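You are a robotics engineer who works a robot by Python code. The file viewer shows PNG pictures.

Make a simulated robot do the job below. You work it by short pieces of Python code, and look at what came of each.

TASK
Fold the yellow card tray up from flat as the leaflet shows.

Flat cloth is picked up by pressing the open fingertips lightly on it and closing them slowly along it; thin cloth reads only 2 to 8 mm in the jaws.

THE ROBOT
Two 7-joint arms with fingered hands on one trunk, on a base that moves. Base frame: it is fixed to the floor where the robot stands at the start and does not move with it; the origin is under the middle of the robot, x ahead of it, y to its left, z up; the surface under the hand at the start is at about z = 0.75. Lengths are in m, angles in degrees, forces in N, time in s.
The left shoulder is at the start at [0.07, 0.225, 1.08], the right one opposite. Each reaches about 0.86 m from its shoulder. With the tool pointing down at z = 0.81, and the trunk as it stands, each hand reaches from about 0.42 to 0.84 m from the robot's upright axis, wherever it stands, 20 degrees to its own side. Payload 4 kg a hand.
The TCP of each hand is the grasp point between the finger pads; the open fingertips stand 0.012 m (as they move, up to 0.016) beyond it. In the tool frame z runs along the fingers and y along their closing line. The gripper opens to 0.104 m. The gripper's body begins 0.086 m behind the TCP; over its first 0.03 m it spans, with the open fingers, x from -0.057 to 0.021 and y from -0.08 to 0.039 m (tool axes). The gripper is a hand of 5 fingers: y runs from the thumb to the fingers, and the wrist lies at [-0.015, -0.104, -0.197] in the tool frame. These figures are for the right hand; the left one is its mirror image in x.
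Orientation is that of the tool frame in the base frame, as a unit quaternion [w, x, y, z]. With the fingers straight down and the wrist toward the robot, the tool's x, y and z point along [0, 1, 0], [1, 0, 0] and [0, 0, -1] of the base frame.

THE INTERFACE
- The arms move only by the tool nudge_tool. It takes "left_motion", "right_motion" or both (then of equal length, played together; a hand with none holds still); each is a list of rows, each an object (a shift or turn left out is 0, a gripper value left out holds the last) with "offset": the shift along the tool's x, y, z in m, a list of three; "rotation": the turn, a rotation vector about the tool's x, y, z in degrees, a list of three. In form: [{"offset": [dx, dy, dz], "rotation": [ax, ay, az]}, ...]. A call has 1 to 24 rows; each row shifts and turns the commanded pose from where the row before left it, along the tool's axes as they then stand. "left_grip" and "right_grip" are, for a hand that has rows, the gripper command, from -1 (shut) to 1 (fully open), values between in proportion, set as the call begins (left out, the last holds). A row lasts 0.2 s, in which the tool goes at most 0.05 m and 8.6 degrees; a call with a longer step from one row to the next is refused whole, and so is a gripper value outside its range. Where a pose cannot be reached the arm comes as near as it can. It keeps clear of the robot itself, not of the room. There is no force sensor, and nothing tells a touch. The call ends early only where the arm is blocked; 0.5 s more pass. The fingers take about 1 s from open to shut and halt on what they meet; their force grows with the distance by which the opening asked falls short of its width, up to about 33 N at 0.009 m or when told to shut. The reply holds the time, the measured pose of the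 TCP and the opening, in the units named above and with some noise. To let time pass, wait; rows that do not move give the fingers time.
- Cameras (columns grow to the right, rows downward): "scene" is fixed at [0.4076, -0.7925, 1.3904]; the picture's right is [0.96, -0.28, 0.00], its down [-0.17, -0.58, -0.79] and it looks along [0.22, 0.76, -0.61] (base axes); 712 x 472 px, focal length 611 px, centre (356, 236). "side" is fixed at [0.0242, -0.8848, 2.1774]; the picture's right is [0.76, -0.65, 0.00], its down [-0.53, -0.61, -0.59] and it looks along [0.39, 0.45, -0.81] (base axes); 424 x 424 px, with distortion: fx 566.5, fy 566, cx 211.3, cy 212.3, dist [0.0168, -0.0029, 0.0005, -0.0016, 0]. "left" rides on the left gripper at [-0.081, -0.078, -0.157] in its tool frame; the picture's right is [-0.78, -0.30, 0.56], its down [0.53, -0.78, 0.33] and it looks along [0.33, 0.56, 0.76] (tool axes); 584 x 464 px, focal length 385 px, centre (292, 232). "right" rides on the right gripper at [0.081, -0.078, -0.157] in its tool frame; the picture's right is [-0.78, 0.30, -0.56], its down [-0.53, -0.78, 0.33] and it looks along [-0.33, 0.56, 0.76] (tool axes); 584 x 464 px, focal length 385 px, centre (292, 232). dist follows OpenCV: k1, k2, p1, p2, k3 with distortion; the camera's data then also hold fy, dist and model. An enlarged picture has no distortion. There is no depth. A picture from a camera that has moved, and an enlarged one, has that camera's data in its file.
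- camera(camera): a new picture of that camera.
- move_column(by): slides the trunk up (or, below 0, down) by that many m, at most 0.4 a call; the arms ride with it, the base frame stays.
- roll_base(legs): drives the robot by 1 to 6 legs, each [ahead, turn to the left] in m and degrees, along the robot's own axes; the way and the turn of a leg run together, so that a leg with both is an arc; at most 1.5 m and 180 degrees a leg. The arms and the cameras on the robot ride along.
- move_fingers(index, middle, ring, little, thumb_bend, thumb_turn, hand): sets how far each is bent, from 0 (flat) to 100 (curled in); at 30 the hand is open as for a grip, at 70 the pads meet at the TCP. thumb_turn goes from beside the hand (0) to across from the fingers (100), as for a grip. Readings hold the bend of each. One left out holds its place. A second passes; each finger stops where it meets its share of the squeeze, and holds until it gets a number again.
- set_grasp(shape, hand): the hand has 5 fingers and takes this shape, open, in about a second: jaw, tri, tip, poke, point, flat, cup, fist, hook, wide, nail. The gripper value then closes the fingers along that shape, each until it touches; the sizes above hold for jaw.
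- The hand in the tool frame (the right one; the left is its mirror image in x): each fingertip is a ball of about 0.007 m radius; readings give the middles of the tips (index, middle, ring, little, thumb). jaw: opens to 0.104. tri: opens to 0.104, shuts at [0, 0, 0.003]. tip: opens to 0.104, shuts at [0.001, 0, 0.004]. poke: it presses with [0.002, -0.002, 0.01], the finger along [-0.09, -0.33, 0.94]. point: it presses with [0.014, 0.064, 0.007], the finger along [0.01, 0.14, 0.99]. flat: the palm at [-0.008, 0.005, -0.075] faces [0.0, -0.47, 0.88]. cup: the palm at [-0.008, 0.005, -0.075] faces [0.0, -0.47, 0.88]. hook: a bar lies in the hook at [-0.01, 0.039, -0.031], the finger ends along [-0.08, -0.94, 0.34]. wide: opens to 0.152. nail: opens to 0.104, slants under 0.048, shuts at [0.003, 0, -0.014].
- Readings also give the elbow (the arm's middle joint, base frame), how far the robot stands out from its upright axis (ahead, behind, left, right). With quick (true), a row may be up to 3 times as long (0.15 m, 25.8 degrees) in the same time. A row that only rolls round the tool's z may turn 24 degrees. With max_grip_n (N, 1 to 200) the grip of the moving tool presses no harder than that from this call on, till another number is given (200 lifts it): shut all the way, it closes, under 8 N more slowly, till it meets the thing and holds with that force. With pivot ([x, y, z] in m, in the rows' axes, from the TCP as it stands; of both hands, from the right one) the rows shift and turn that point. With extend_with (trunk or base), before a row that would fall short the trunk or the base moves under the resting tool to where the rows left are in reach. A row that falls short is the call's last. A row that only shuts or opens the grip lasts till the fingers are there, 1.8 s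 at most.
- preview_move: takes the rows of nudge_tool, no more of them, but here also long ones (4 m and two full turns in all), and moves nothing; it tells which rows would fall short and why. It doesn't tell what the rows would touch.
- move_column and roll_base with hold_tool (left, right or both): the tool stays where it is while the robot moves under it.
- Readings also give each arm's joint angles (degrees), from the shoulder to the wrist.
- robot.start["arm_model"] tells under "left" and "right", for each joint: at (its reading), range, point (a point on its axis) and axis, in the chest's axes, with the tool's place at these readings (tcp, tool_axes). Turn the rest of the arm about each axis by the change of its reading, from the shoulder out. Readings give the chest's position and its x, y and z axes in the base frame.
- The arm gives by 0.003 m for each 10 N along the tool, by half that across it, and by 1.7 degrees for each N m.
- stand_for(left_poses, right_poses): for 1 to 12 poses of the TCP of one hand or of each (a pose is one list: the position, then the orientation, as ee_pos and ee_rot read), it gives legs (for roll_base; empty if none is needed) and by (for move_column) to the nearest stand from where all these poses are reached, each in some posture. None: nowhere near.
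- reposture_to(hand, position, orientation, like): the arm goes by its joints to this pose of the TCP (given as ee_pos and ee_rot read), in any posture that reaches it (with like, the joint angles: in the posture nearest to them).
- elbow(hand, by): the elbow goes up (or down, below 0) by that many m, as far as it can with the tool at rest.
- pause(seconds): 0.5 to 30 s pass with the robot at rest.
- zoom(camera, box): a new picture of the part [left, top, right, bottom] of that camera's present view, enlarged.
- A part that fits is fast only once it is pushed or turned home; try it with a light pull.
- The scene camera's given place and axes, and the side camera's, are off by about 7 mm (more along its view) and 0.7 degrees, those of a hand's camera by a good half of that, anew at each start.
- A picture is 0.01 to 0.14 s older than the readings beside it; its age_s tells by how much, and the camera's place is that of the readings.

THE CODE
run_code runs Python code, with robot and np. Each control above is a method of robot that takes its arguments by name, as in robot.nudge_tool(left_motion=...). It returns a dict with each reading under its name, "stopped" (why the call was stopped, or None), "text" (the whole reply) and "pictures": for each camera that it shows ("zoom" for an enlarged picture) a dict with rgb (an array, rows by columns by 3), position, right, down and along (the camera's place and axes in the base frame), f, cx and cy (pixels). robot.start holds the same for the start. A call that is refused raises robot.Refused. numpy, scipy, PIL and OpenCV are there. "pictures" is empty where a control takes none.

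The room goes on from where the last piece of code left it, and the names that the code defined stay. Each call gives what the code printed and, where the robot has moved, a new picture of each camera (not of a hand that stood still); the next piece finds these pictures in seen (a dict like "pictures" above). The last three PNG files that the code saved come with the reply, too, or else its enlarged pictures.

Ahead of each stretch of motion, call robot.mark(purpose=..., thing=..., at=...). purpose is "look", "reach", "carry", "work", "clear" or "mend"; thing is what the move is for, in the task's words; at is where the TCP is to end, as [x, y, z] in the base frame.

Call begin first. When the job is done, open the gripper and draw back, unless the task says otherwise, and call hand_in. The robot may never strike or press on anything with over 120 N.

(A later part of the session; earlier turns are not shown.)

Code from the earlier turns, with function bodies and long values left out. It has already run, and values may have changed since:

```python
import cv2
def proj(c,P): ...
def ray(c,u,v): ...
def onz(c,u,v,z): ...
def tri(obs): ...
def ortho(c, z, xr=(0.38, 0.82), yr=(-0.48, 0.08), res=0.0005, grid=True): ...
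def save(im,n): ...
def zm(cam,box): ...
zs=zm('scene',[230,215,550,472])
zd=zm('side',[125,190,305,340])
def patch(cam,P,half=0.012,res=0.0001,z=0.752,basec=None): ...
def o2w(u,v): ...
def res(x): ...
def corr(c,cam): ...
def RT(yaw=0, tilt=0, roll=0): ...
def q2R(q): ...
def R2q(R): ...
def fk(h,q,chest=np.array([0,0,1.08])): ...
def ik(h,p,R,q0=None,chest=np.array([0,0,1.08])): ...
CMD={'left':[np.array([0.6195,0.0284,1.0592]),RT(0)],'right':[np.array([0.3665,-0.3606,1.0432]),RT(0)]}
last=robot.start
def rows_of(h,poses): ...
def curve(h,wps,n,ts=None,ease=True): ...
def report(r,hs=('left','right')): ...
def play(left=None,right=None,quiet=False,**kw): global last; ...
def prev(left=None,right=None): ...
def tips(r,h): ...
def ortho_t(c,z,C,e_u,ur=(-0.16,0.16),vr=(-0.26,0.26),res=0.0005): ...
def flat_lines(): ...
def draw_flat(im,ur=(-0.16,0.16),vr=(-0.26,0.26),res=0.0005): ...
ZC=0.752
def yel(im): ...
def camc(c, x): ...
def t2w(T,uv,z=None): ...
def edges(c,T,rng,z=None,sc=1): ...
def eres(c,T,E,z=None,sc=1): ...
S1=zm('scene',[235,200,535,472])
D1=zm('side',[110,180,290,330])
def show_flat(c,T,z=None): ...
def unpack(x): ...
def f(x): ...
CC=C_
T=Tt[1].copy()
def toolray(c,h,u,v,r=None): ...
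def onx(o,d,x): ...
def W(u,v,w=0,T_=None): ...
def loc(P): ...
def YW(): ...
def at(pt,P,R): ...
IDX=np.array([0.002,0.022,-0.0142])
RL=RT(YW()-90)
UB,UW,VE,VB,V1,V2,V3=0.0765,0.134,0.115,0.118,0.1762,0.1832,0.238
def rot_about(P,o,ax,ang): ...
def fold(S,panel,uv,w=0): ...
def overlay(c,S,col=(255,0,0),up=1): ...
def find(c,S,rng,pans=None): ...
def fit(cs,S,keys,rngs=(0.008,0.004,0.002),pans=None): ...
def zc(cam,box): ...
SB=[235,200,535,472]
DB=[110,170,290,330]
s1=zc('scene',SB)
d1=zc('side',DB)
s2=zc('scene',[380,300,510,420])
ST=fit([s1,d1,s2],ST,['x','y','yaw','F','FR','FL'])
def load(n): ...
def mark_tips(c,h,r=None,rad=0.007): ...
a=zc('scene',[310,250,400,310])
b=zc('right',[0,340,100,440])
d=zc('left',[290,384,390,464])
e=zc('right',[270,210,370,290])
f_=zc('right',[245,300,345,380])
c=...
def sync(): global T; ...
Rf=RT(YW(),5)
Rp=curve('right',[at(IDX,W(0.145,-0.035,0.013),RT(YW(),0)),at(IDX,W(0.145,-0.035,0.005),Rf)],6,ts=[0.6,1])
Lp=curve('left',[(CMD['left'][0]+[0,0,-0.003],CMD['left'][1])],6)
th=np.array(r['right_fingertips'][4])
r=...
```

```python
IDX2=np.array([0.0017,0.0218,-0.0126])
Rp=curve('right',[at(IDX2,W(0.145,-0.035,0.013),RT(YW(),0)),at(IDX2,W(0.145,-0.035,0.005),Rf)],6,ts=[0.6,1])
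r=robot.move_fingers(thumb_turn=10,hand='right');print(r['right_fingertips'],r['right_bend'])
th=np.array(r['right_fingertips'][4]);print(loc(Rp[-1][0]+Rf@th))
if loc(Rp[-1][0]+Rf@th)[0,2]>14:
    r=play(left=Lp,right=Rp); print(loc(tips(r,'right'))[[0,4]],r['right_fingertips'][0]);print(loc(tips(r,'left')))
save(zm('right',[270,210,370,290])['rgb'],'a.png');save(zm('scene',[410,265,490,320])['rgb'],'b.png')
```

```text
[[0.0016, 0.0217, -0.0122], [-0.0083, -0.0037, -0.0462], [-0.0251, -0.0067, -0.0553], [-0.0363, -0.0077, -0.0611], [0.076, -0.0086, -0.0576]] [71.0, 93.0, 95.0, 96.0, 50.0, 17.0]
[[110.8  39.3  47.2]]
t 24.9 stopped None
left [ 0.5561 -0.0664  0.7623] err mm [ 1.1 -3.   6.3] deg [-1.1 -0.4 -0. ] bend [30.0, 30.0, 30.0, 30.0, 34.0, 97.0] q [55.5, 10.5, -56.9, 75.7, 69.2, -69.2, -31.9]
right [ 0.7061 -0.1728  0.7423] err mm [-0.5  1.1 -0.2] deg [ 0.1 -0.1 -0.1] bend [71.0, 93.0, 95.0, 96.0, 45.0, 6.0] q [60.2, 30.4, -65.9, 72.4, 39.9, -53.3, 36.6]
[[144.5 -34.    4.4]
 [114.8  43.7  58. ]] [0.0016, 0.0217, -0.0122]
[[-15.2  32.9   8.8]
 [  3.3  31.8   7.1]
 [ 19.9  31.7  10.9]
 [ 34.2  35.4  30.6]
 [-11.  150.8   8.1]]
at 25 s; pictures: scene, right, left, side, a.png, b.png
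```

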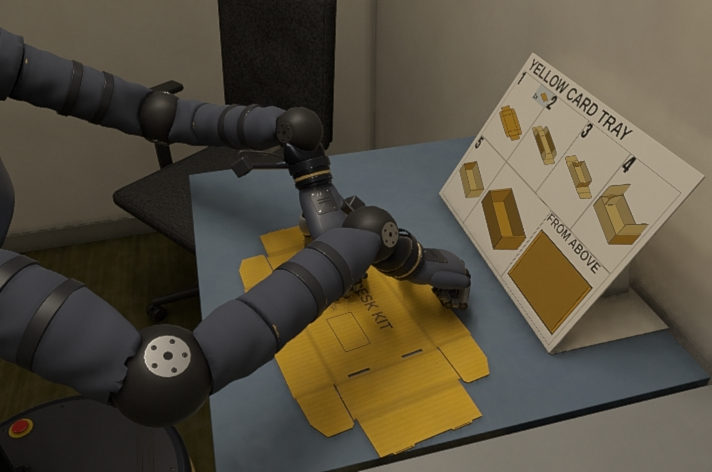

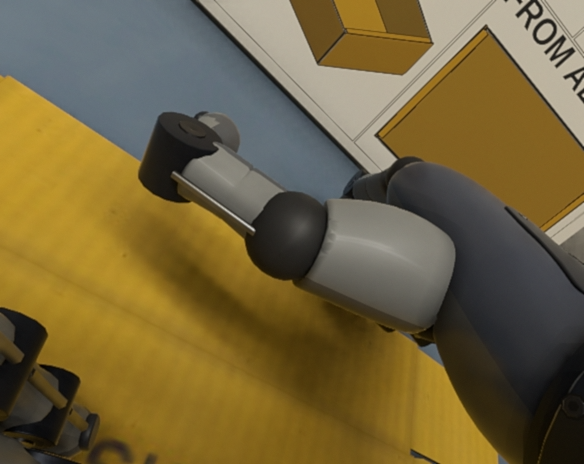

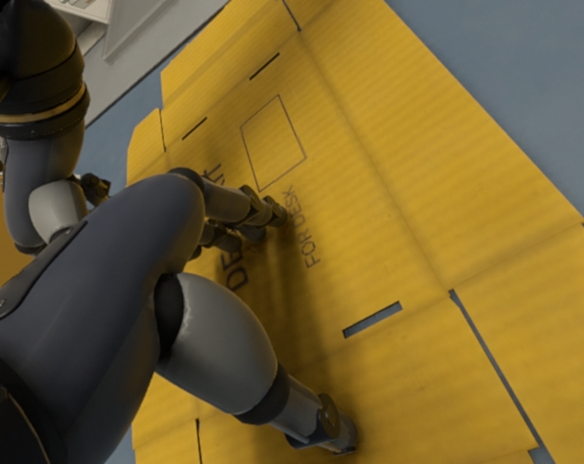

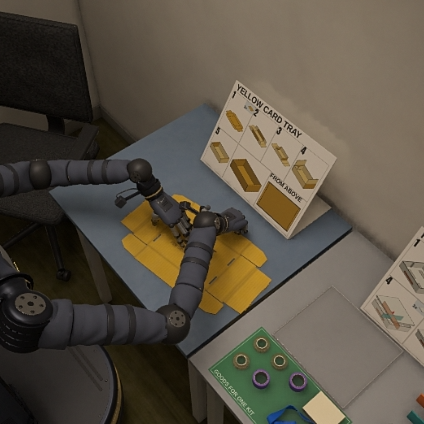

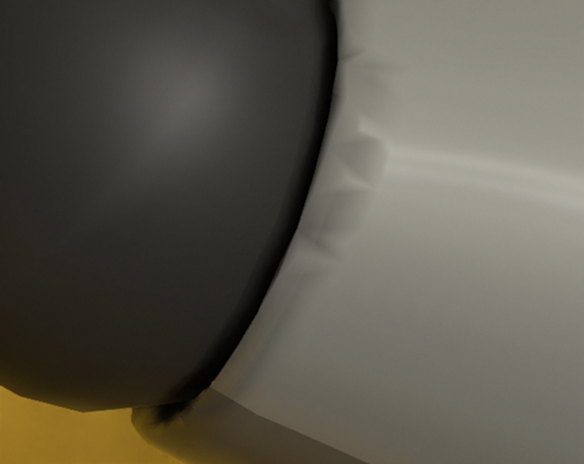

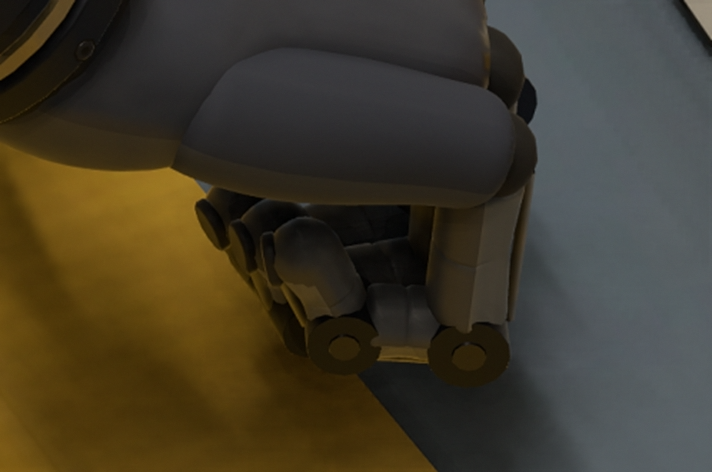

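```python
def look(keys,S=None,pans=None,rngs=(0.008,0.004,0.002)):
    global s1,d1,s2
    s1=zc('scene',SB);d1=zc('side',DB);s2=zc('scene',[380,300,510,420])
    return fit([s1,d1,s2],S or ST,keys,pans=pans,rngs=rngs)
ST=look(['x','y','yaw','F']);ST['F']=0;sync()
Rp=curve('right',[at(IDX2,W(0.142,-0.035,0.0038),Rf),at(IDX2,W(0.135,-0.035,0.0038),Rf)],4,ts=[0.3,1])
robot.mark(purpose='work',thing='far long wall of the yellow card tray',at=list(Rp[-1][0]))
r=play(right=Rp); print(loc(tips(r,'right'))[[0,4]],r['right_fingertips'][0])
S_=look(['x','y','yaw','F'])
save(zm('scene',[410,265,490,320])['rgb'],'b.png')
```

```text
{'x': 0.5783, 'y': -0.1549, 'yaw': 8.1, 'F': 1.2} n 398 med 0.13
t 26.5 stopped None
left [ 0.5559 -0.0644  0.7623] err mm [ 0.9 -1.   6.3] deg [-1.3 -0.5 -0. ] bend [30.0, 30.0, 30.0, 30.0, 37.0, 97.0] q [55.5, 10.7, -56.8, 75.8, 69.3, -69.1, -31.9]
right [ 0.6975 -0.1736  0.7421] err mm [0.7 1.5 0.8] deg [ 0.2 -0.3  0.1] bend [69.0, 93.0, 95.0, 96.0, 45.0, 6.0] q [59.3, 31.8, -65.7, 75.3, 39.1, -54.0, 37.9]
[[137.4 -32.9   5.4]
 [105.7  43.7  58. ]] [0.0024, 0.0234, -0.0132]
{'x': 0.5783, 'y': -0.1549, 'yaw': 8.1, 'F': 0.0} n 396 med 0.13
at 27 s; pictures: scene, right, side, b.png
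```

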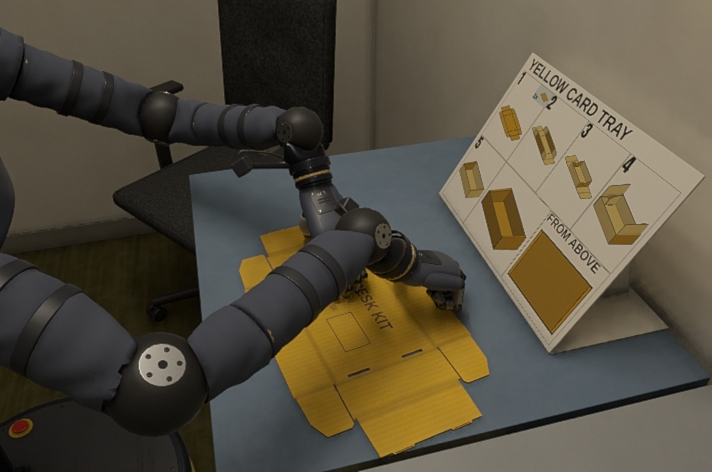

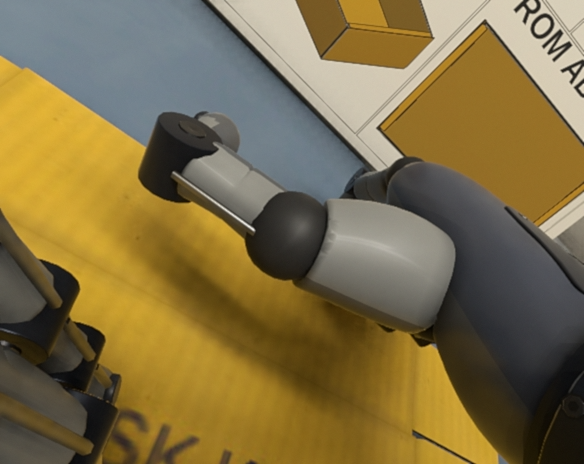

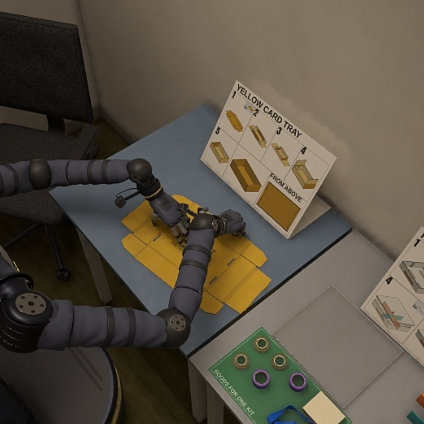

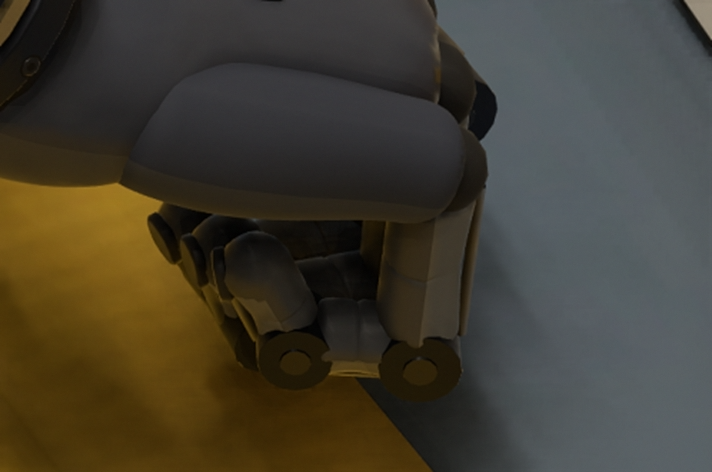

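```python
S=dict(ST);S.update(x=0.5942,y=-0.226,yaw=9.4);fit([camc(zs,CC['scene']),camc(zd,CC['side'])],S,['x','y','yaw','F','N'])
S=dict(ST);S.update(x=0.583,y=-0.160,yaw=9.3);fit([camc(S1,CC['scene']),camc(D1,CC['side'])],S,['x','y','yaw','F','N'])
for n in ['108','111','115','119']:
    S=dict(ST);S.update(x=0.581,yaw=8.8);print(n,end=' ');fit([camc(load(n+'_scene'),CC['scene']),camc(load(n+'_side'),CC['side'])],S,['x','y','yaw','F','N'])
look(['x','y','yaw','F','N'])
c=zc('scene',[440,385,500,430]);P=fold(ST,'R3',[(0.0706,-V3)])[0];print([proj(c,P-[0,0,t]) for t in(0,0.002,0.003)])
```

```text
{'x': 0.5941, 'y': -0.2264, 'yaw': 9.4, 'F': 0.1, 'N': -0.3} n 474 med 0.09
{'x': 0.5829, 'y': -0.1607, 'yaw': 9.3, 'F': 0.2, 'N': 0.3} n 413 med 0.1
108 {'x': 0.5819, 'y': -0.1534, 'yaw': 9.2, 'F': -0.6, 'N': 0.7} n 137 med 0.04
111 {'x': 0.582, 'y': -0.1534, 'yaw': 9.1, 'F': -0.6, 'N': 0.5} n 127 med 0.04
115 {'x': 0.5811, 'y': -0.154, 'yaw': 8.9, 'F': -0.7, 'N': 0.4} n 123 med 0.04
119 {'x': 0.5784, 'y': -0.1547, 'yaw': 8.1, 'F': 0.5, 'N': 0.6} n 128 med 0.05
{'x': 0.5784, 'y': -0.1549, 'yaw': 8.1, 'F': -0.1, 'N': -0.3} n 396 med 0.13
[array([481.9915, 321.2647]), array([480.0043, 331.7104]), array([479.013 , 336.9209])]
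at 27 s; pictures: 153_zoom.png, 154_zoom.png, 155_zoom.png
```

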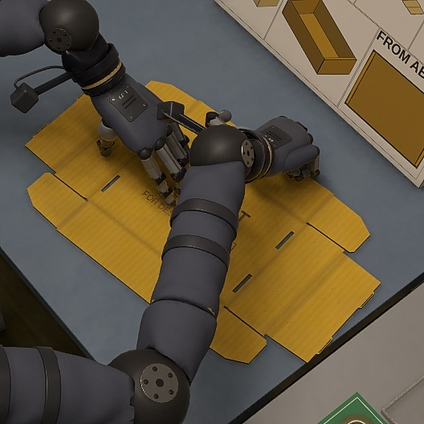

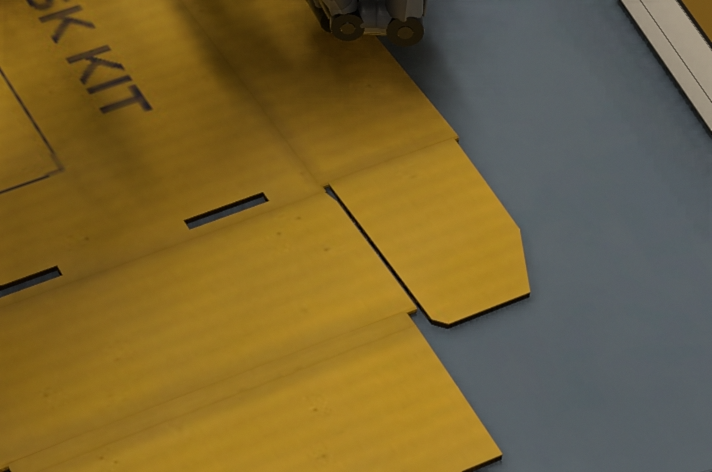

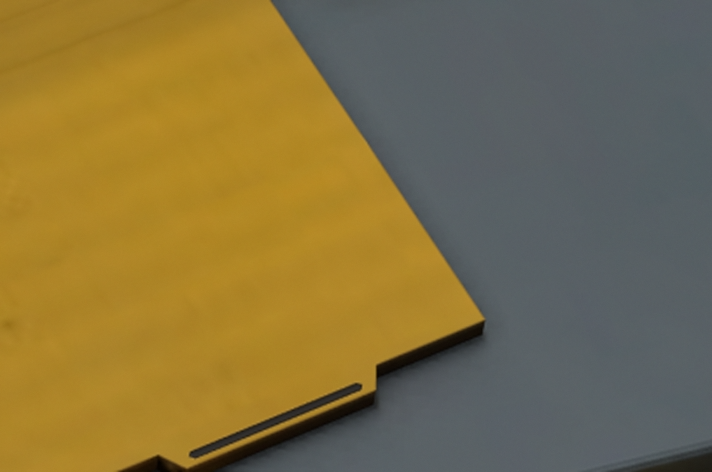

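```python
def arc_far(th,ov,v=-0.035,off=(0.0040,0.0052)):
    t=np.radians(th);Lr=0.0575-ov
    return W(UB+Lr*np.cos(t)+off[0],v,Lr*np.sin(t)+off[1])
Rp=[at(IDX2,arc_far(th,ov),Rf) for th,ov in[(1,0.0045),(5,0.005),(11,0.0055),(19,0.0055),(29,0.005),(39,0.0045),(48,0.004),(55,0.004)]]
robot.mark(purpose='work',thing='far long wall of the yellow card tray',at=list(Rp[-1][0]))
r=play(right=Rp); print(loc(tips(r,'right'))[[0,4]],r['right_fingertips'][0])
S_=look(['x','y','yaw'],pans=['B','N','NL','NR','R3','L3'])
save(zm('scene',[380,220,530,400])['rgb'],'b.png')
```

```text
t 29.7 stopped None
left [ 0.5556 -0.0659  0.7632] err mm [ 0.6 -2.5  7.2] deg [-1.2 -0.6 -0.1] bend [30.0, 30.0, 30.0, 30.0, 37.0, 97.0] q [55.5, 10.6, -56.9, 75.7, 69.4, -69.2, -32.1]
right [ 0.674  -0.1798  0.7871] err mm [ 0.8 -1.3  0.5] deg [ 0.1 -0.1  0.1] bend [70.0, 93.0, 95.0, 96.0, 45.0, 6.0] q [61.4, 36.9, -65.1, 85.5, 41.1, -60.5, 40.6]
[[112.3 -35.4  50.3]
 [ 81.8  41.1 102.8]] [0.0027, 0.0224, -0.0133]
{'x': 0.5771, 'y': -0.155, 'yaw': 7.7} n 286 med 0.13
at 30 s; pictures: scene, right, left, side, b.png
```

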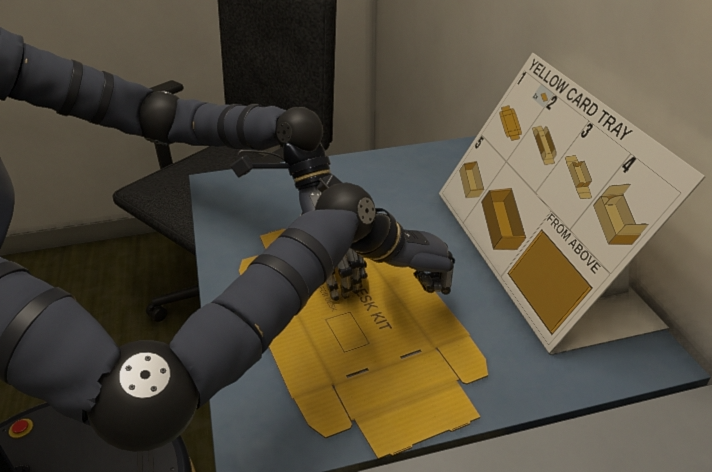

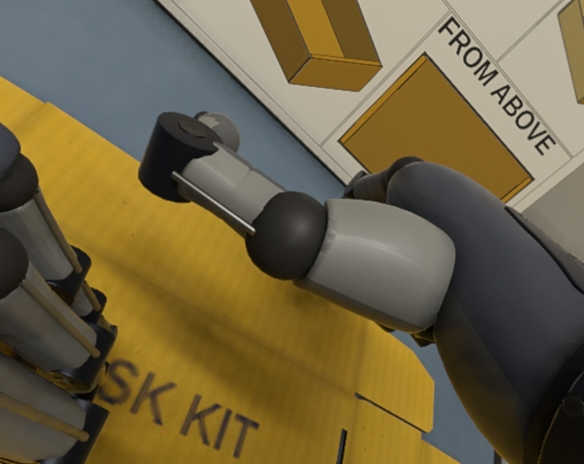

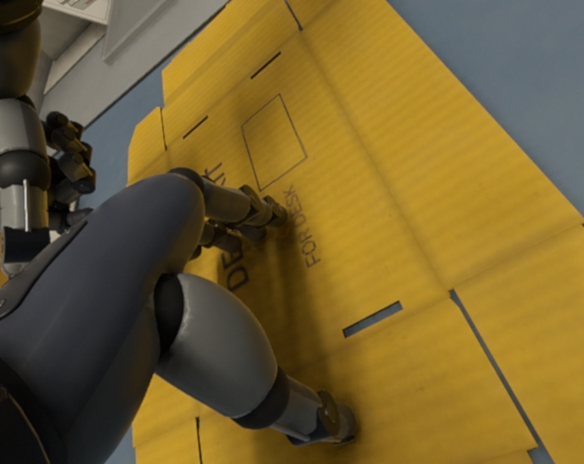

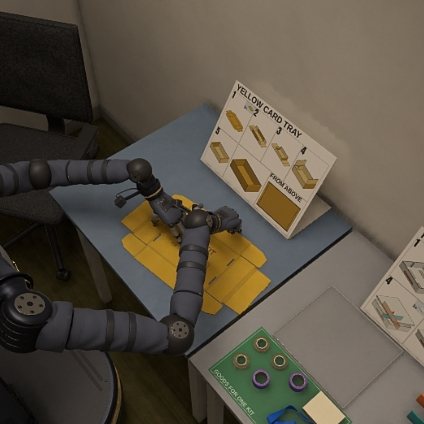

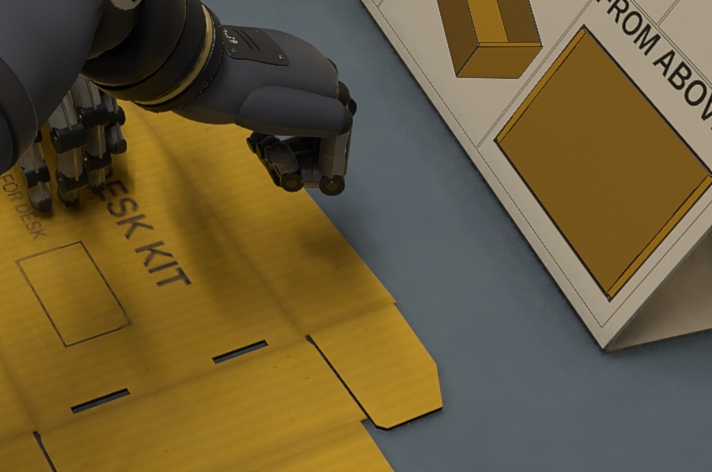

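```python
ST=look(['x','y','yaw','F','N','FR']);sync()
save(overlay(s2,ST),'a.png')
```

```text
{'x': 0.5771, 'y': -0.155, 'yaw': 7.7, 'F': 1.2, 'N': -0.2, 'FR': -0.4} n 399 med 0.12
at 32 s; pictures: a.png
```

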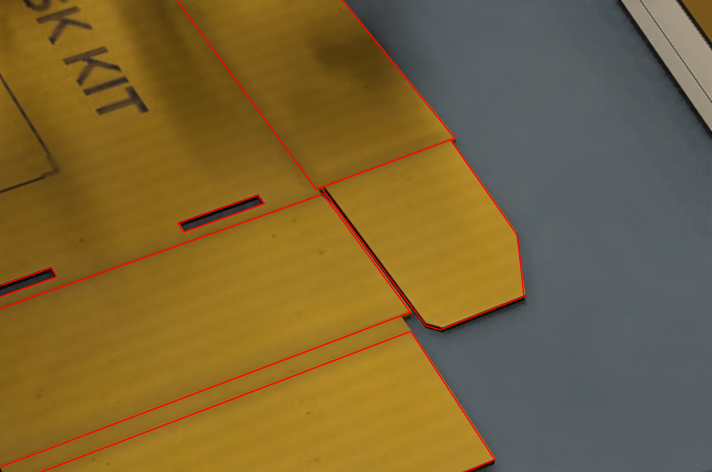

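```python
Rf=RT(YW(),-18)
Rp=curve('right',[at(IDX,W(0.138,-0.035,0.035),RT(YW(),-10)),at(IDX,W(0.146,-0.035,0.010),Rf),at(IDX,W(0.143,-0.035,0.0038),Rf),at(IDX,W(0.136,-0.035,0.0038),Rf)],12,ts=[0.3,0.6,0.78,1])
prev(right=Rp)
robot.mark(purpose='mend',thing='far long wall of the yellow card tray',at=list(Rp[-1][0]))
r=play(right=Rp,right_grip=-0.45); print(loc(tips(r,'right'))[[0,4]],r['right_fingertips'][0],r['chest position'])
S_=look(['x','y','yaw','F'])
save(zm('right',[270,210,370,290])['rgb'],'a.png');save(zm('scene',[410,265,490,320])['rgb'],'b.png')
```

```text
every row is in reach
right fingertips at the last pose, as now bent (base frame): [[0.716, -0.171, 0.754], [0.704, -0.184, 0.795], [0.705, -0.2, 0.803], [0.708, -0.211, 0.81], [0.699, -0.096, 0.813]]
t 37.1 stopped None
left [ 0.5555 -0.0656  0.7631] err mm [ 0.5 -2.2  7.1] deg [-1.1 -0.4 -0.1] bend [30.0, 30.0, 30.0, 30.0, 37.0, 97.0] q [55.5, 10.6, -56.9, 75.6, 69.4, -69.3, -32.1]
right [ 0.6933 -0.1763  0.7517] err mm [1.5 0.6 2.6] deg [ 0.  -0.5  0.1] bend [69.0, 93.0, 95.0, 96.0, 50.0, 100.0] q [69.6, 19.5, -65.6, 49.9, 58.0, -71.7, 19.3]
[[139.3 -34.5   5.8]
 [ 96.2 -34.9  20.7]] [0.0021, 0.0239, -0.0139] [-0.0013, 0.002, 1.0813]
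{'x': 0.5769, 'y': -0.155, 'yaw': 7.7, 'F': 0.7} n 413 med 0.11
at 38 s; pictures: scene, right, side, a.png, b.png
```

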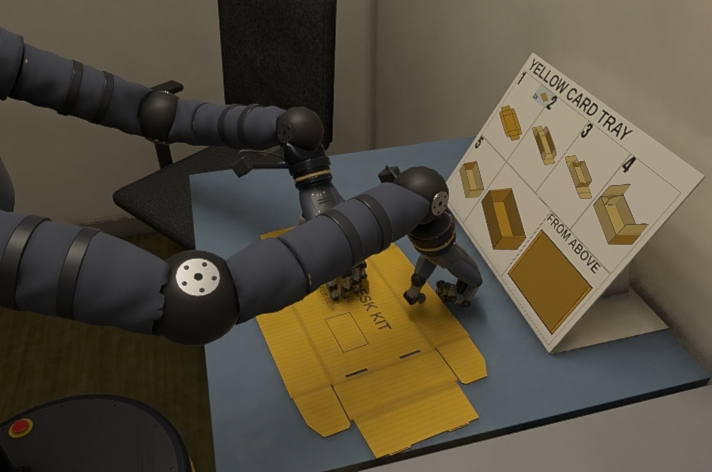

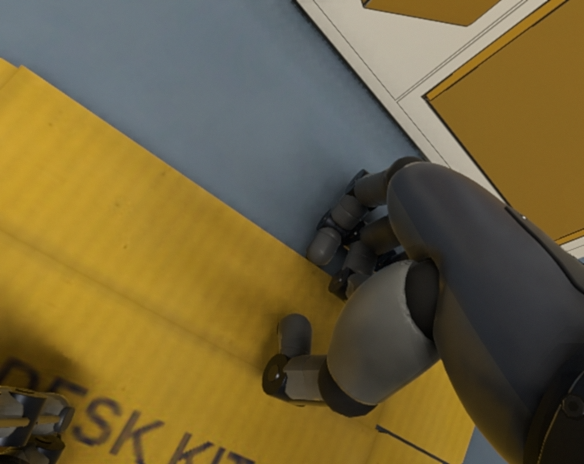

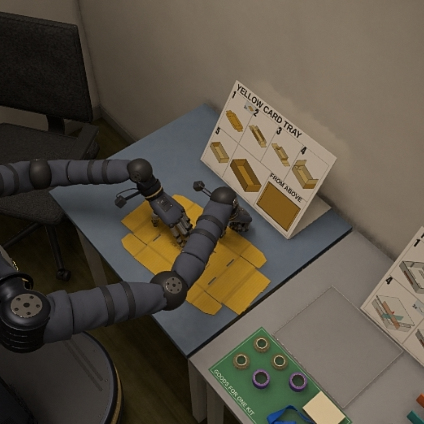

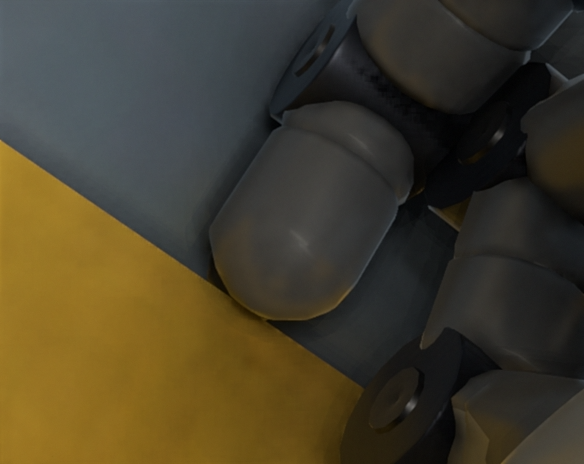

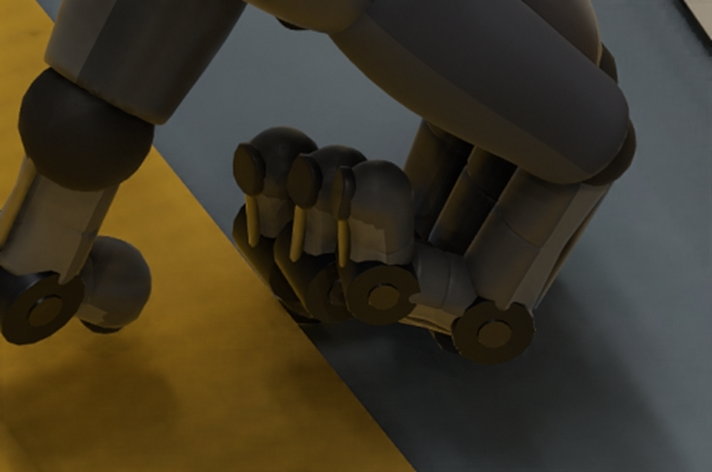

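```python
o=(0.005,0.0052)
Rp=[at(IDX,arc_far(th,ov,off=o),Rf) for th,ov in[(0,0.0045),(3,0.005),(7,0.005),(12,0.005),(17,0.005)]]
robot.mark(purpose='work',thing='far long wall of the yellow card tray',at=list(Rp[-1][0]))
r=play(right=Rp); print(loc(tips(r,'right'))[[0,4]],r['right_fingertips'][0])
save(zm('right',[270,210,370,290])['rgb'],'a.png');save(zm('scene',[380,220,530,400])['rgb'],'b.png')
S_=look(['x','y','yaw'],pans=['B','N','NL','NR','R3','L3'])
```

```text
t 39.2 stopped None
left [ 0.5538 -0.0663  0.7629] err mm [-1.2 -2.9  6.9] deg [-1.2 -0.4 -0.3] bend [30.0, 30.0, 30.0, 30.0, 35.0, 97.0] q [55.5, 10.6, -56.9, 75.7, 69.5, -69.4, -32.2]
right [ 0.6875 -0.1791  0.766 ] err mm [ 0.  -1.7  0.2] deg [-0.1 -0.1 -0.1] bend [71.0, 93.0, 95.0, 96.0, 50.0, 100.0] q [70.2, 20.8, -65.2, 52.9, 58.2, -74.3, 20.6]
[[130.5 -36.8  20.1]
 [ 90.2 -36.8  35.1]] [0.0019, 0.0213, -0.0133]
{'x': 0.5736, 'y': -0.1558, 'yaw': 6.4} n 271 med 0.1
at 39 s; pictures: scene, right, left, side, a.png, b.png
```

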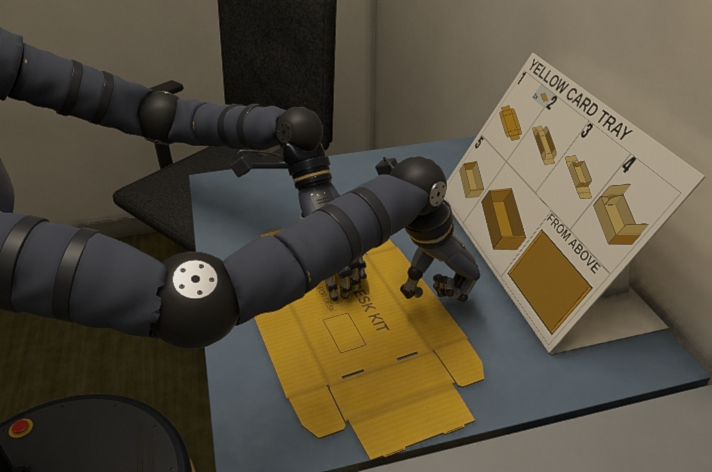

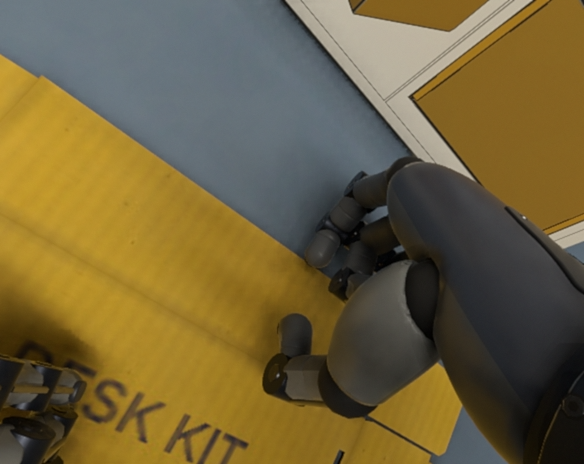

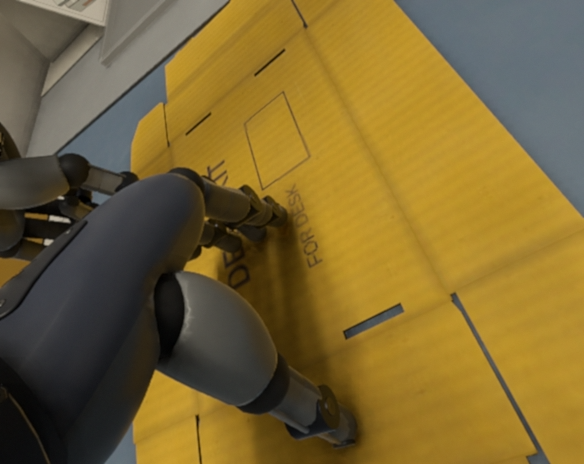

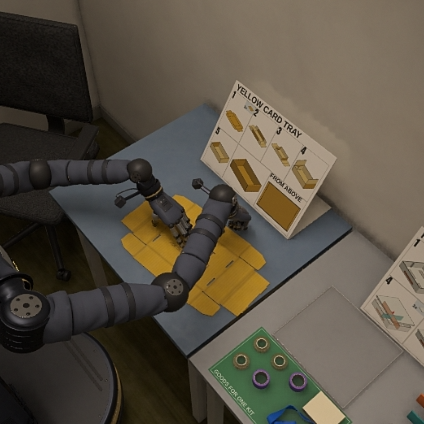

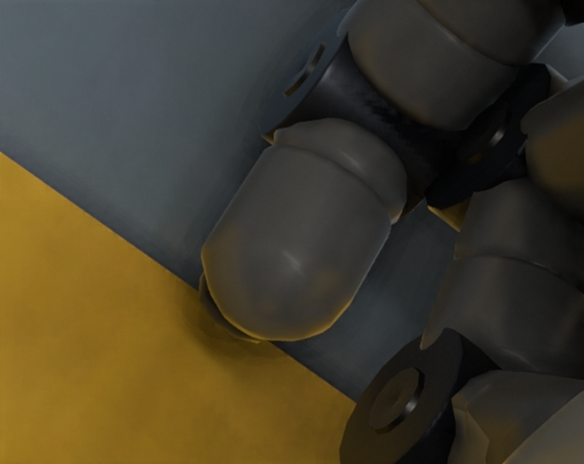

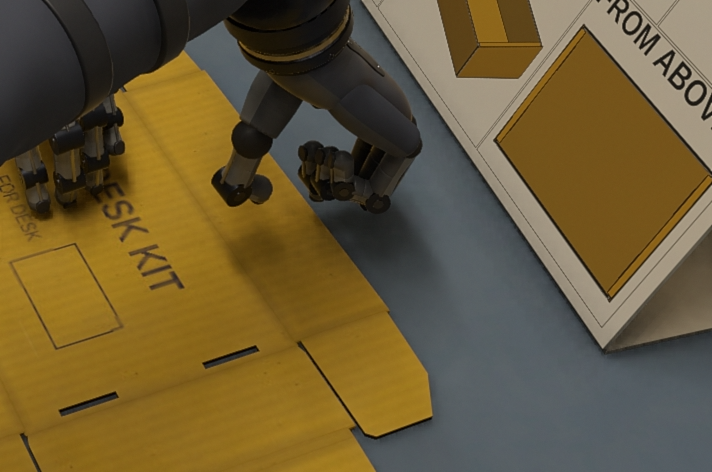

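```python
ST=look(['x','y','yaw','F','N','FR'],S=S_);sync()
print(loc(tips(last,'right')),loc(tips(last,'left')))
save(overlay(s2,ST),'a.png')
```

```text
{'x': 0.5735, 'y': -0.1558, 'yaw': 6.4, 'F': 0.8, 'N': 0.1, 'FR': -0.5} n 419 med 0.1
[[135.  -33.5  20.1]
 [120.8 -43.5  60.2]
 [122.1 -60.6  69.5]
 [122.1 -71.6  75.4]
 [ 94.7 -34.4  35.1]] [[-13.9  32.9   9.5]
 [  4.6  32.3   7.8]
 [ 21.2  32.6  11.7]
 [ 35.4  36.7  31.3]
 [-13.3 147.1   7.8]]
at 39 s; pictures: a.png
```

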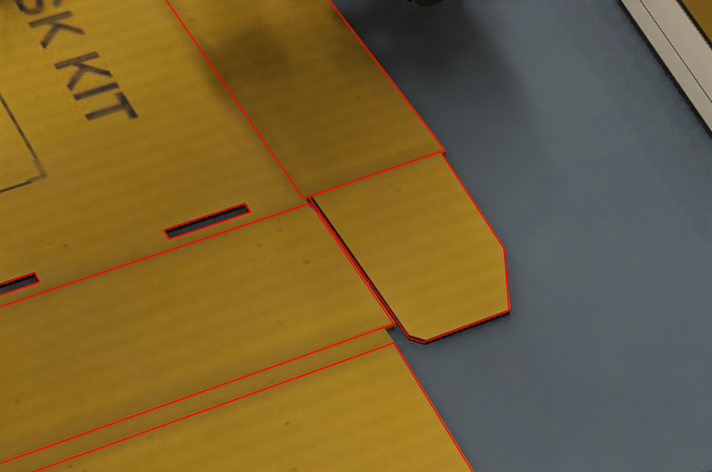

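```python
sa=zc('scene',[150,160,450,472]);da=zc('side',[30,150,250,380])
save(ortho(sa,0.7495,(0.25,0.60),(-0.5,0.35),0.0007),'a.png');save(ortho(da,0.7495,(0.25,0.60),(-0.5,0.35),0.0007),'b.png')
for c in (sa,da):
    im=ortho(c,0.7495,(0.33,0.40),(-0.45,0.35),0.0002,False).astype(float)
    out=[]
    for y in (-0.38,-0.3,-0.2,-0.1,0,0.1,0.2,0.28):
        k=int((0.35-y)/0.0002);p=im[:,k-20:k+20,2].mean(1);g=np.convolve(np.diff(p),np.ones(5),'same');g[:8]=0;g[-8:]=0;i=np.argmin(g);out.append((y,round(0.40-(i+0.5)*0.0002,4),round(g[i])))
    print(out)
save(robot.camera(camera='side')['pictures']['side']['rgb'],'c.png')
```

```text
[(-0.38, np.float64(0.3999), 0), (-0.3, np.float64(0.3563), -39), (-0.2, np.float64(0.3587), -50), (-0.1, np.float64(0.3687), -1), (0, np.float64(0.3635), -25), (0.1, np.float64(0.3661), -42), (0.2, np.float64(0.3687), -22), (0.28, np.float64(0.3705), -16)]
[(-0.38, np.float64(0.3545), -32), (-0.3, np.float64(0.3563), -38), (-0.2, np.float64(0.3349), -5), (-0.1, np.float64(0.3611), -45), (0, np.float64(0.3633), -46), (0.1, np.float64(0.3659), -46), (0.2, np.float64(0.3681), -22), (0.28, np.float64(0.3701), -22)]
at 39 s; pictures: a.png, b.png, c.png
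```

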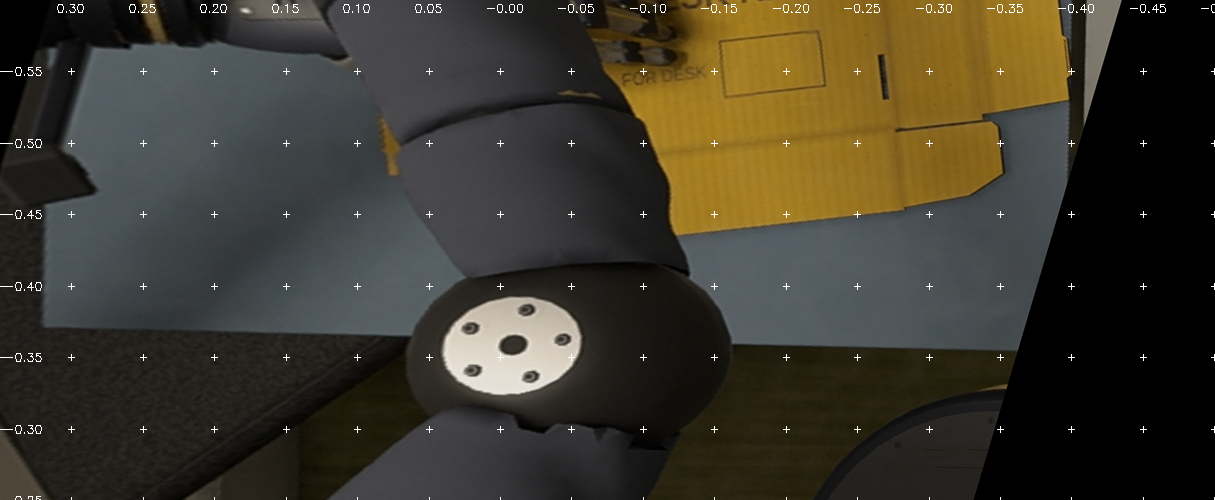

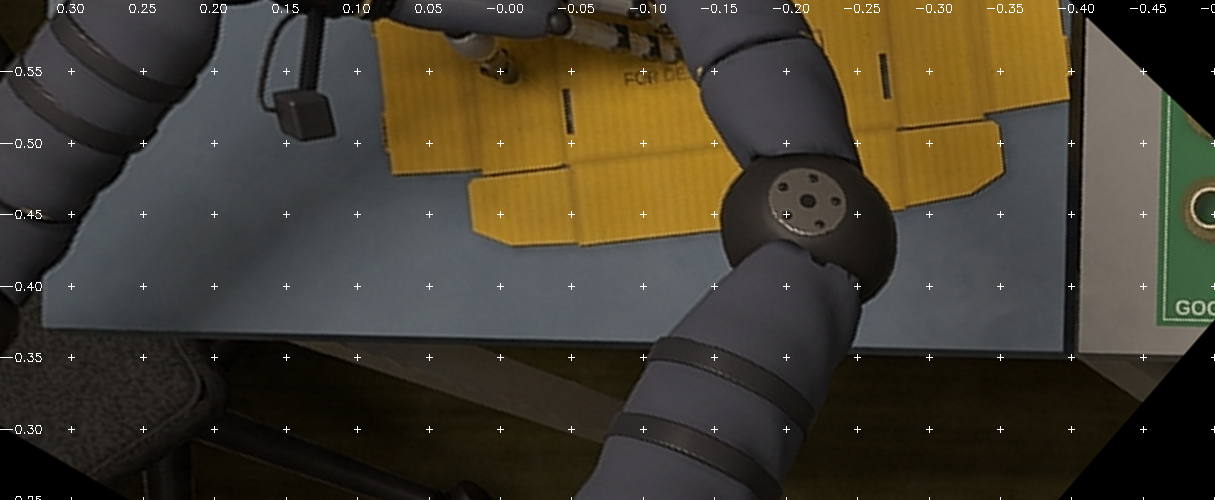

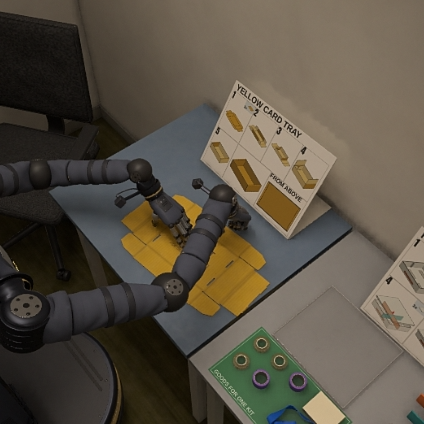

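```python
LI=np.array([-0.0069,0.0579,0.0027]);LF=np.array(robot.start['left_fingertips'])
RLp=RT(YW()-38,-6,6)
print(np.round((LF-LI)@RLp.T*1000,1))
Rf=RT(YW(),-18)
Lp=curve('left',[(CMD['left'][0]+[0.002,0.002,0.02],RL),at(LI,W(0.11,0.058,0.04),RT(YW()-52,-4,4)),at(LI,W(0.144,0.058,0.02),RLp),at(LI,W(0.144,0.058,0.006),RLp)],16,ts=[0.16,0.62,0.85,1])
Rp=curve('right',[at(IDX,W(0.144,-0.072,0.018),Rf),at(IDX,W(0.144,-0.074,0.0043),Rf)],10,ts=[0.65,1])
prev(left=Lp,right=Rp+[Rp[-1]]*6)
print(ik('left',*Lp[-1],last['left_joint angles']))
```

```text
[[  0.    0.    0. ]
 [ 10.   14.8   0.7]
 [ 19.9  28.4   5.4]
 [ 25.6  39.4  26.8]
 [-95.5  65.   13.8]]
every row is in reach
left fingertips at the last pose, as now bent (base frame): [[0.711, -0.081, 0.758], [0.721, -0.067, 0.759], [0.73, -0.054, 0.764], [0.736, -0.042, 0.785], [0.615, -0.017, 0.772]]
right fingertips at the last pose, as now bent (base frame): [[0.724, -0.213, 0.756], [0.712, -0.225, 0.795], [0.713, -0.241, 0.805], [0.715, -0.252, 0.811], [0.684, -0.218, 0.77]]
(array([ 69.,   2., -70.,  58.,  46., -66.,  20.]), np.float64(0.0), array([0.38, 0.22, 0.97]))
at 39 s; pictures: scene, side
```

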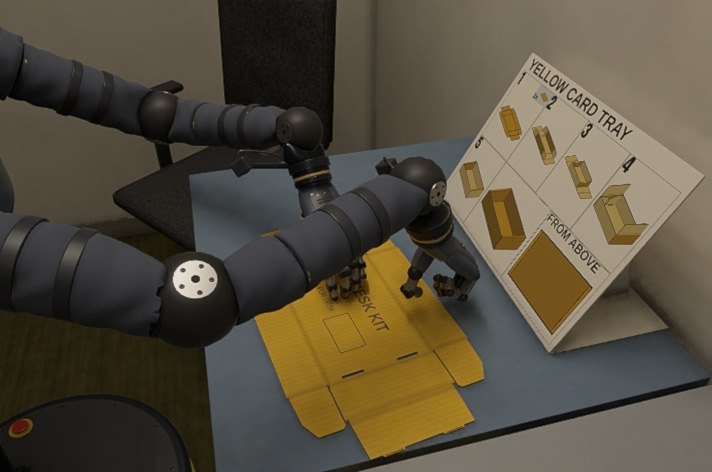

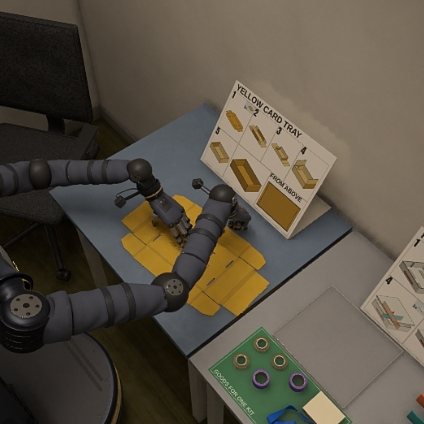

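```python
def spheres(h,p,R,ft=None):
    m=np.array([1 if h=='right' else -1,1,1]);out=[]
    def cap(a,b,r,r2=None,mir=True):
        a=np.array(a)*(m if mir else 1);b=np.array(b)*(m if mir else 1);r2=r if r2 is None else r2
        for t in np.linspace(0,1,max(2,int(np.linalg.norm(b-a)/0.008))): out.append(np.r_[a+(b-a)*t,r+(r2-r)*t])
    cap((-0.015,-0.104,-0.197),(-0.015,-0.06,-0.14),0.045,0.04)
    cap((-0.003,-0.06,-0.135),(0.003,0.012,-0.088),0.025,0.016);cap((-0.03,-0.06,-0.135),(-0.038,0.005,-0.085),0.025,0.018)
    cap((0.087,-0.088,-0.17),(0.083,-0.082,-0.162),0.022);cap((0.085,-0.088,-0.17),(0.02,-0.08,-0.165),0.01)
    ft=np.array(last[h+'_fingertips'] if ft is None else ft)*m
    for t in ft[:4]:
        k=np.array([t[0],0.018,-0.083]);mid=(k+t)/2;d=t-k;L_=np.linalg.norm(d);n=np.array([0,d[2],-d[1]])/L_;mid=mid+n*np.sqrt(max(0.05**2-(L_/2)**2,0))*0.85
        cap(k,mid,0.011,0.0095);cap(mid,t,0.0095,0.0075)
    cap((0.005,-0.04,-0.11),(ft[4][0]*0.7,-0.045,-0.05),0.018,0.012);cap((ft[4][0]*0.7,-0.045,-0.05),ft[4],0.011,0.008)
    o=np.array(out);o[:,:3]=o[:,:3]@R.T+p;return o
def gap(Lp=None,Rp=None,ftl=None,ftr=None):
    Lp=list(Lp or [CMD['left']]);Rp=list(Rp or [CMD['right']]);n=max(len(Lp),len(Rp));Lp+=[Lp[-1]]*(n-len(Lp));Rp+=[Rp[-1]]*(n-len(Rp));g=[]
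    for l,r_ in zip(Lp,Rp):
        a=spheres('left',*l,ftl);b=spheres('right',*r_,ftr);g.append((np.linalg.norm(a[:,None,:3]-b[None,:,:3],axis=2)-a[:,None,3]-b[None,:,3]).min())
    return np.round(np.array(g)*1000).astype(int)
g=gap(Lp,Rp);print(g)
if g.min()>15:
    robot.mark(purpose='reach',thing='far edge of the yellow card tray blank',at=list(Lp[-1][0]))
    r=play(left=Lp,right=Rp);ST=look(['x','y','yaw','F']);sync();print(loc(tips(r,'right'))[[0,4]],loc(tips(r,'left')))
```

```text
[66 73 80 79 74 69 67 63 56 52 52 52 53 56 56 57]
t 42.9 stopped None
left [ 0.6644 -0.0455  0.7685] err mm [0.  1.5 1.1] deg [-0.2  0.1 -0.2] bend [30.0, 30.0, 30.0, 30.0, 34.0, 97.0] q [64.2, 0.5, -61.0, 57.7, 38.7, -69.3, 16.3]
right [ 0.7018 -0.2173  0.7502] err mm [1.9 0.7 0.6] deg [-0.  -0.5 -0.1] bend [71.0, 93.0, 95.0, 96.0, 50.0, 100.0] q [69.6, 21.4, -63.5, 46.3, 58.7, -70.9, 15.0]
{'x': 0.5736, 'y': -0.1557, 'yaw': 6.4, 'F': 0.9} n 434 med 0.12
[[144.8 -73.6   4.5]
 [104.4 -73.6  19.2]] [[143.9  59.3   7.2]
 [156.3  73.1   7.1]
 [166.9  85.3  12.5]
 [173.8  95.6  33.8]
 [ 56.1 135.5  20.7]]
at 43 s; pictures: scene, right, left, side, 189_zoom.png, 190_zoom.png, 191_zoom.png
```

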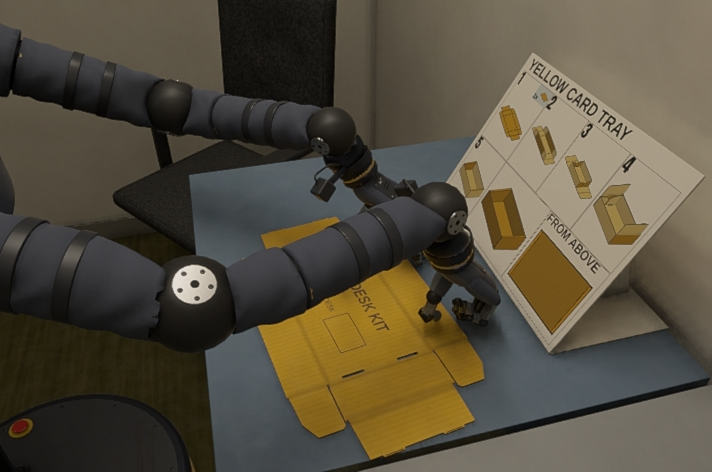

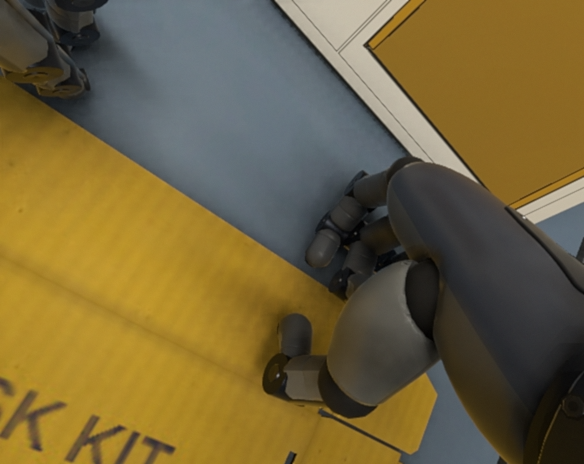

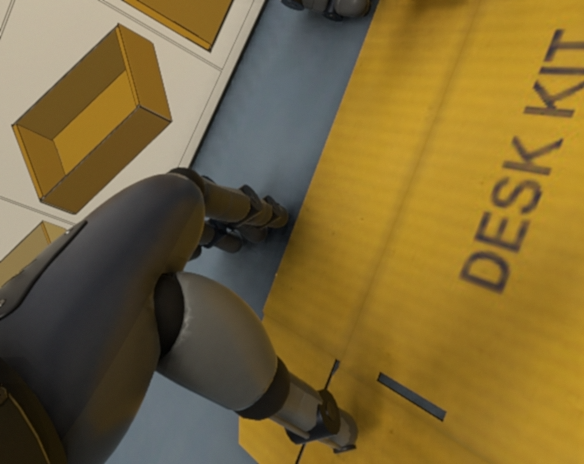

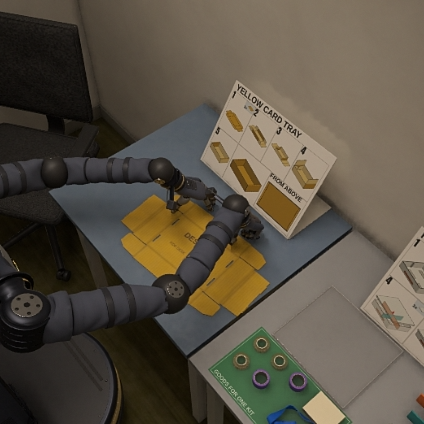

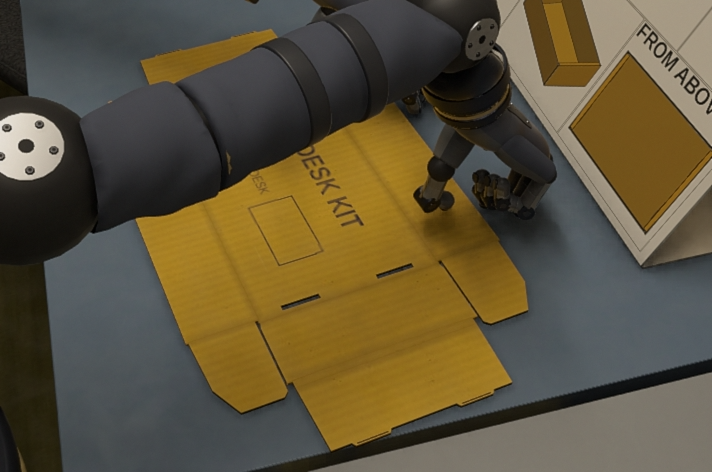

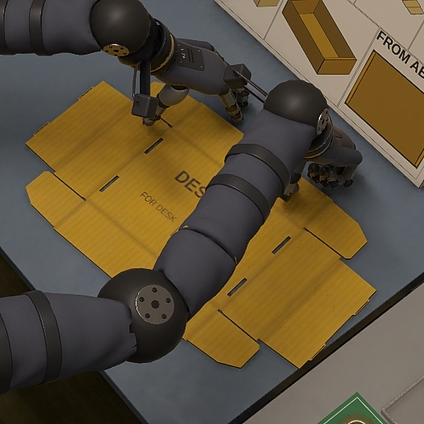

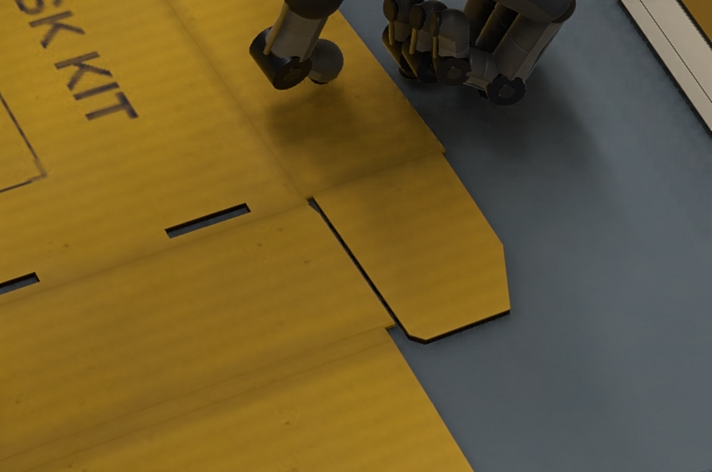

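```python
Ta=T.copy();Tb=np.array([0.4057,-0.111,np.radians(-1.37)])
def ease(n): s=np.arange(1,n+1)/n; return 0.4*s+0.6*(0.5-0.5*np.cos(np.pi*s))
Lp=[];Rp=[]
for i,s_ in enumerate(ease(15)):
    Tt_=Ta+(Tb-Ta)*np.array([s_,s_**1.5,min(1,s_*1.3)]);yw=np.degrees(Tt_[2]);uu=0.1393+0.0047*max(0,1-(i+1)/2)
    Lp.append(at(LI,W(uu,0.058,0.0062,Tt_),RT(yw-38,-6,6)));Rp.append(at(IDX,W(uu,-0.074,0.0042,Tt_),RT(yw,-18)))
prev(left=Lp,right=Rp);print(gap(Lp,Rp))
robot.mark(purpose='carry',thing='yellow card tray blank, to the near edge of the table',at=list(Rp[-1][0]))
r=play(left=Lp,right=Rp)
SB=[120,220,420,472];DB=[70,200,250,380]
def look(keys,S=None,pans=None,rngs=(0.008,0.004,0.002),hand=()):
    global s1,d1,hs
    s1=zc('scene',SB);d1=zc('side',DB);hs={h:camc(robot.camera(camera=h)['pictures'][h],CC[h]) for h in('left','right')}
    return fit([s1,d1]+[hs[h] for h in hand],S or ST,keys,pans=pans,rngs=rngs)
ST.update(x=Tb[0],y=Tb[1],yaw=-1.37)
ST=look(['x','y','yaw'],rngs=(0.02,0.01,0.004,0.002));sync()
save(overlay(s1,ST),'a.png');save(overlay(d1,ST,up=2),'b.png')
```

```text
every row is in reach
left fingertips at the last pose, as now bent (base frame): [[0.547, -0.056, 0.758], [0.559, -0.043, 0.759], [0.57, -0.031, 0.765], [0.578, -0.02, 0.785], [0.46, 0.022, 0.772]]
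right fingertips at the last pose, as now bent (base frame): [[0.542, -0.188, 0.756], [0.529, -0.198, 0.795], [0.528, -0.215, 0.805], [0.528, -0.226, 0.811], [0.502, -0.187, 0.77]]
[57 57 57 57 57 57 57 57 57 57 57 57 57 57 57]
t 46.4 stopped None
left [ 0.5059 -0.0152  0.7685] err mm [0.1 0.2 0.9] deg [-0.1  0.1 -0.1] bend [30.0, 30.0, 30.0, 30.0, 34.0, 97.0] q [52.0, 18.1, -64.1, 103.6, 35.7, -83.7, 28.4]
right [ 0.5215 -0.1899  0.7519] err mm [ 3.7 -0.2  2.4] deg [ 0.2 -0.8  0.1] bend [71.0, 93.0, 95.0, 96.0, 50.0, 100.0] q [57.2, 44.8, -66.6, 104.3, 51.7, -83.1, 55.5]
{'x': 0.4135, 'y': -0.1095, 'yaw': -5.8} n 267 med 0.15
at 46 s; pictures: scene, right, left, side, a.png, b.png
```

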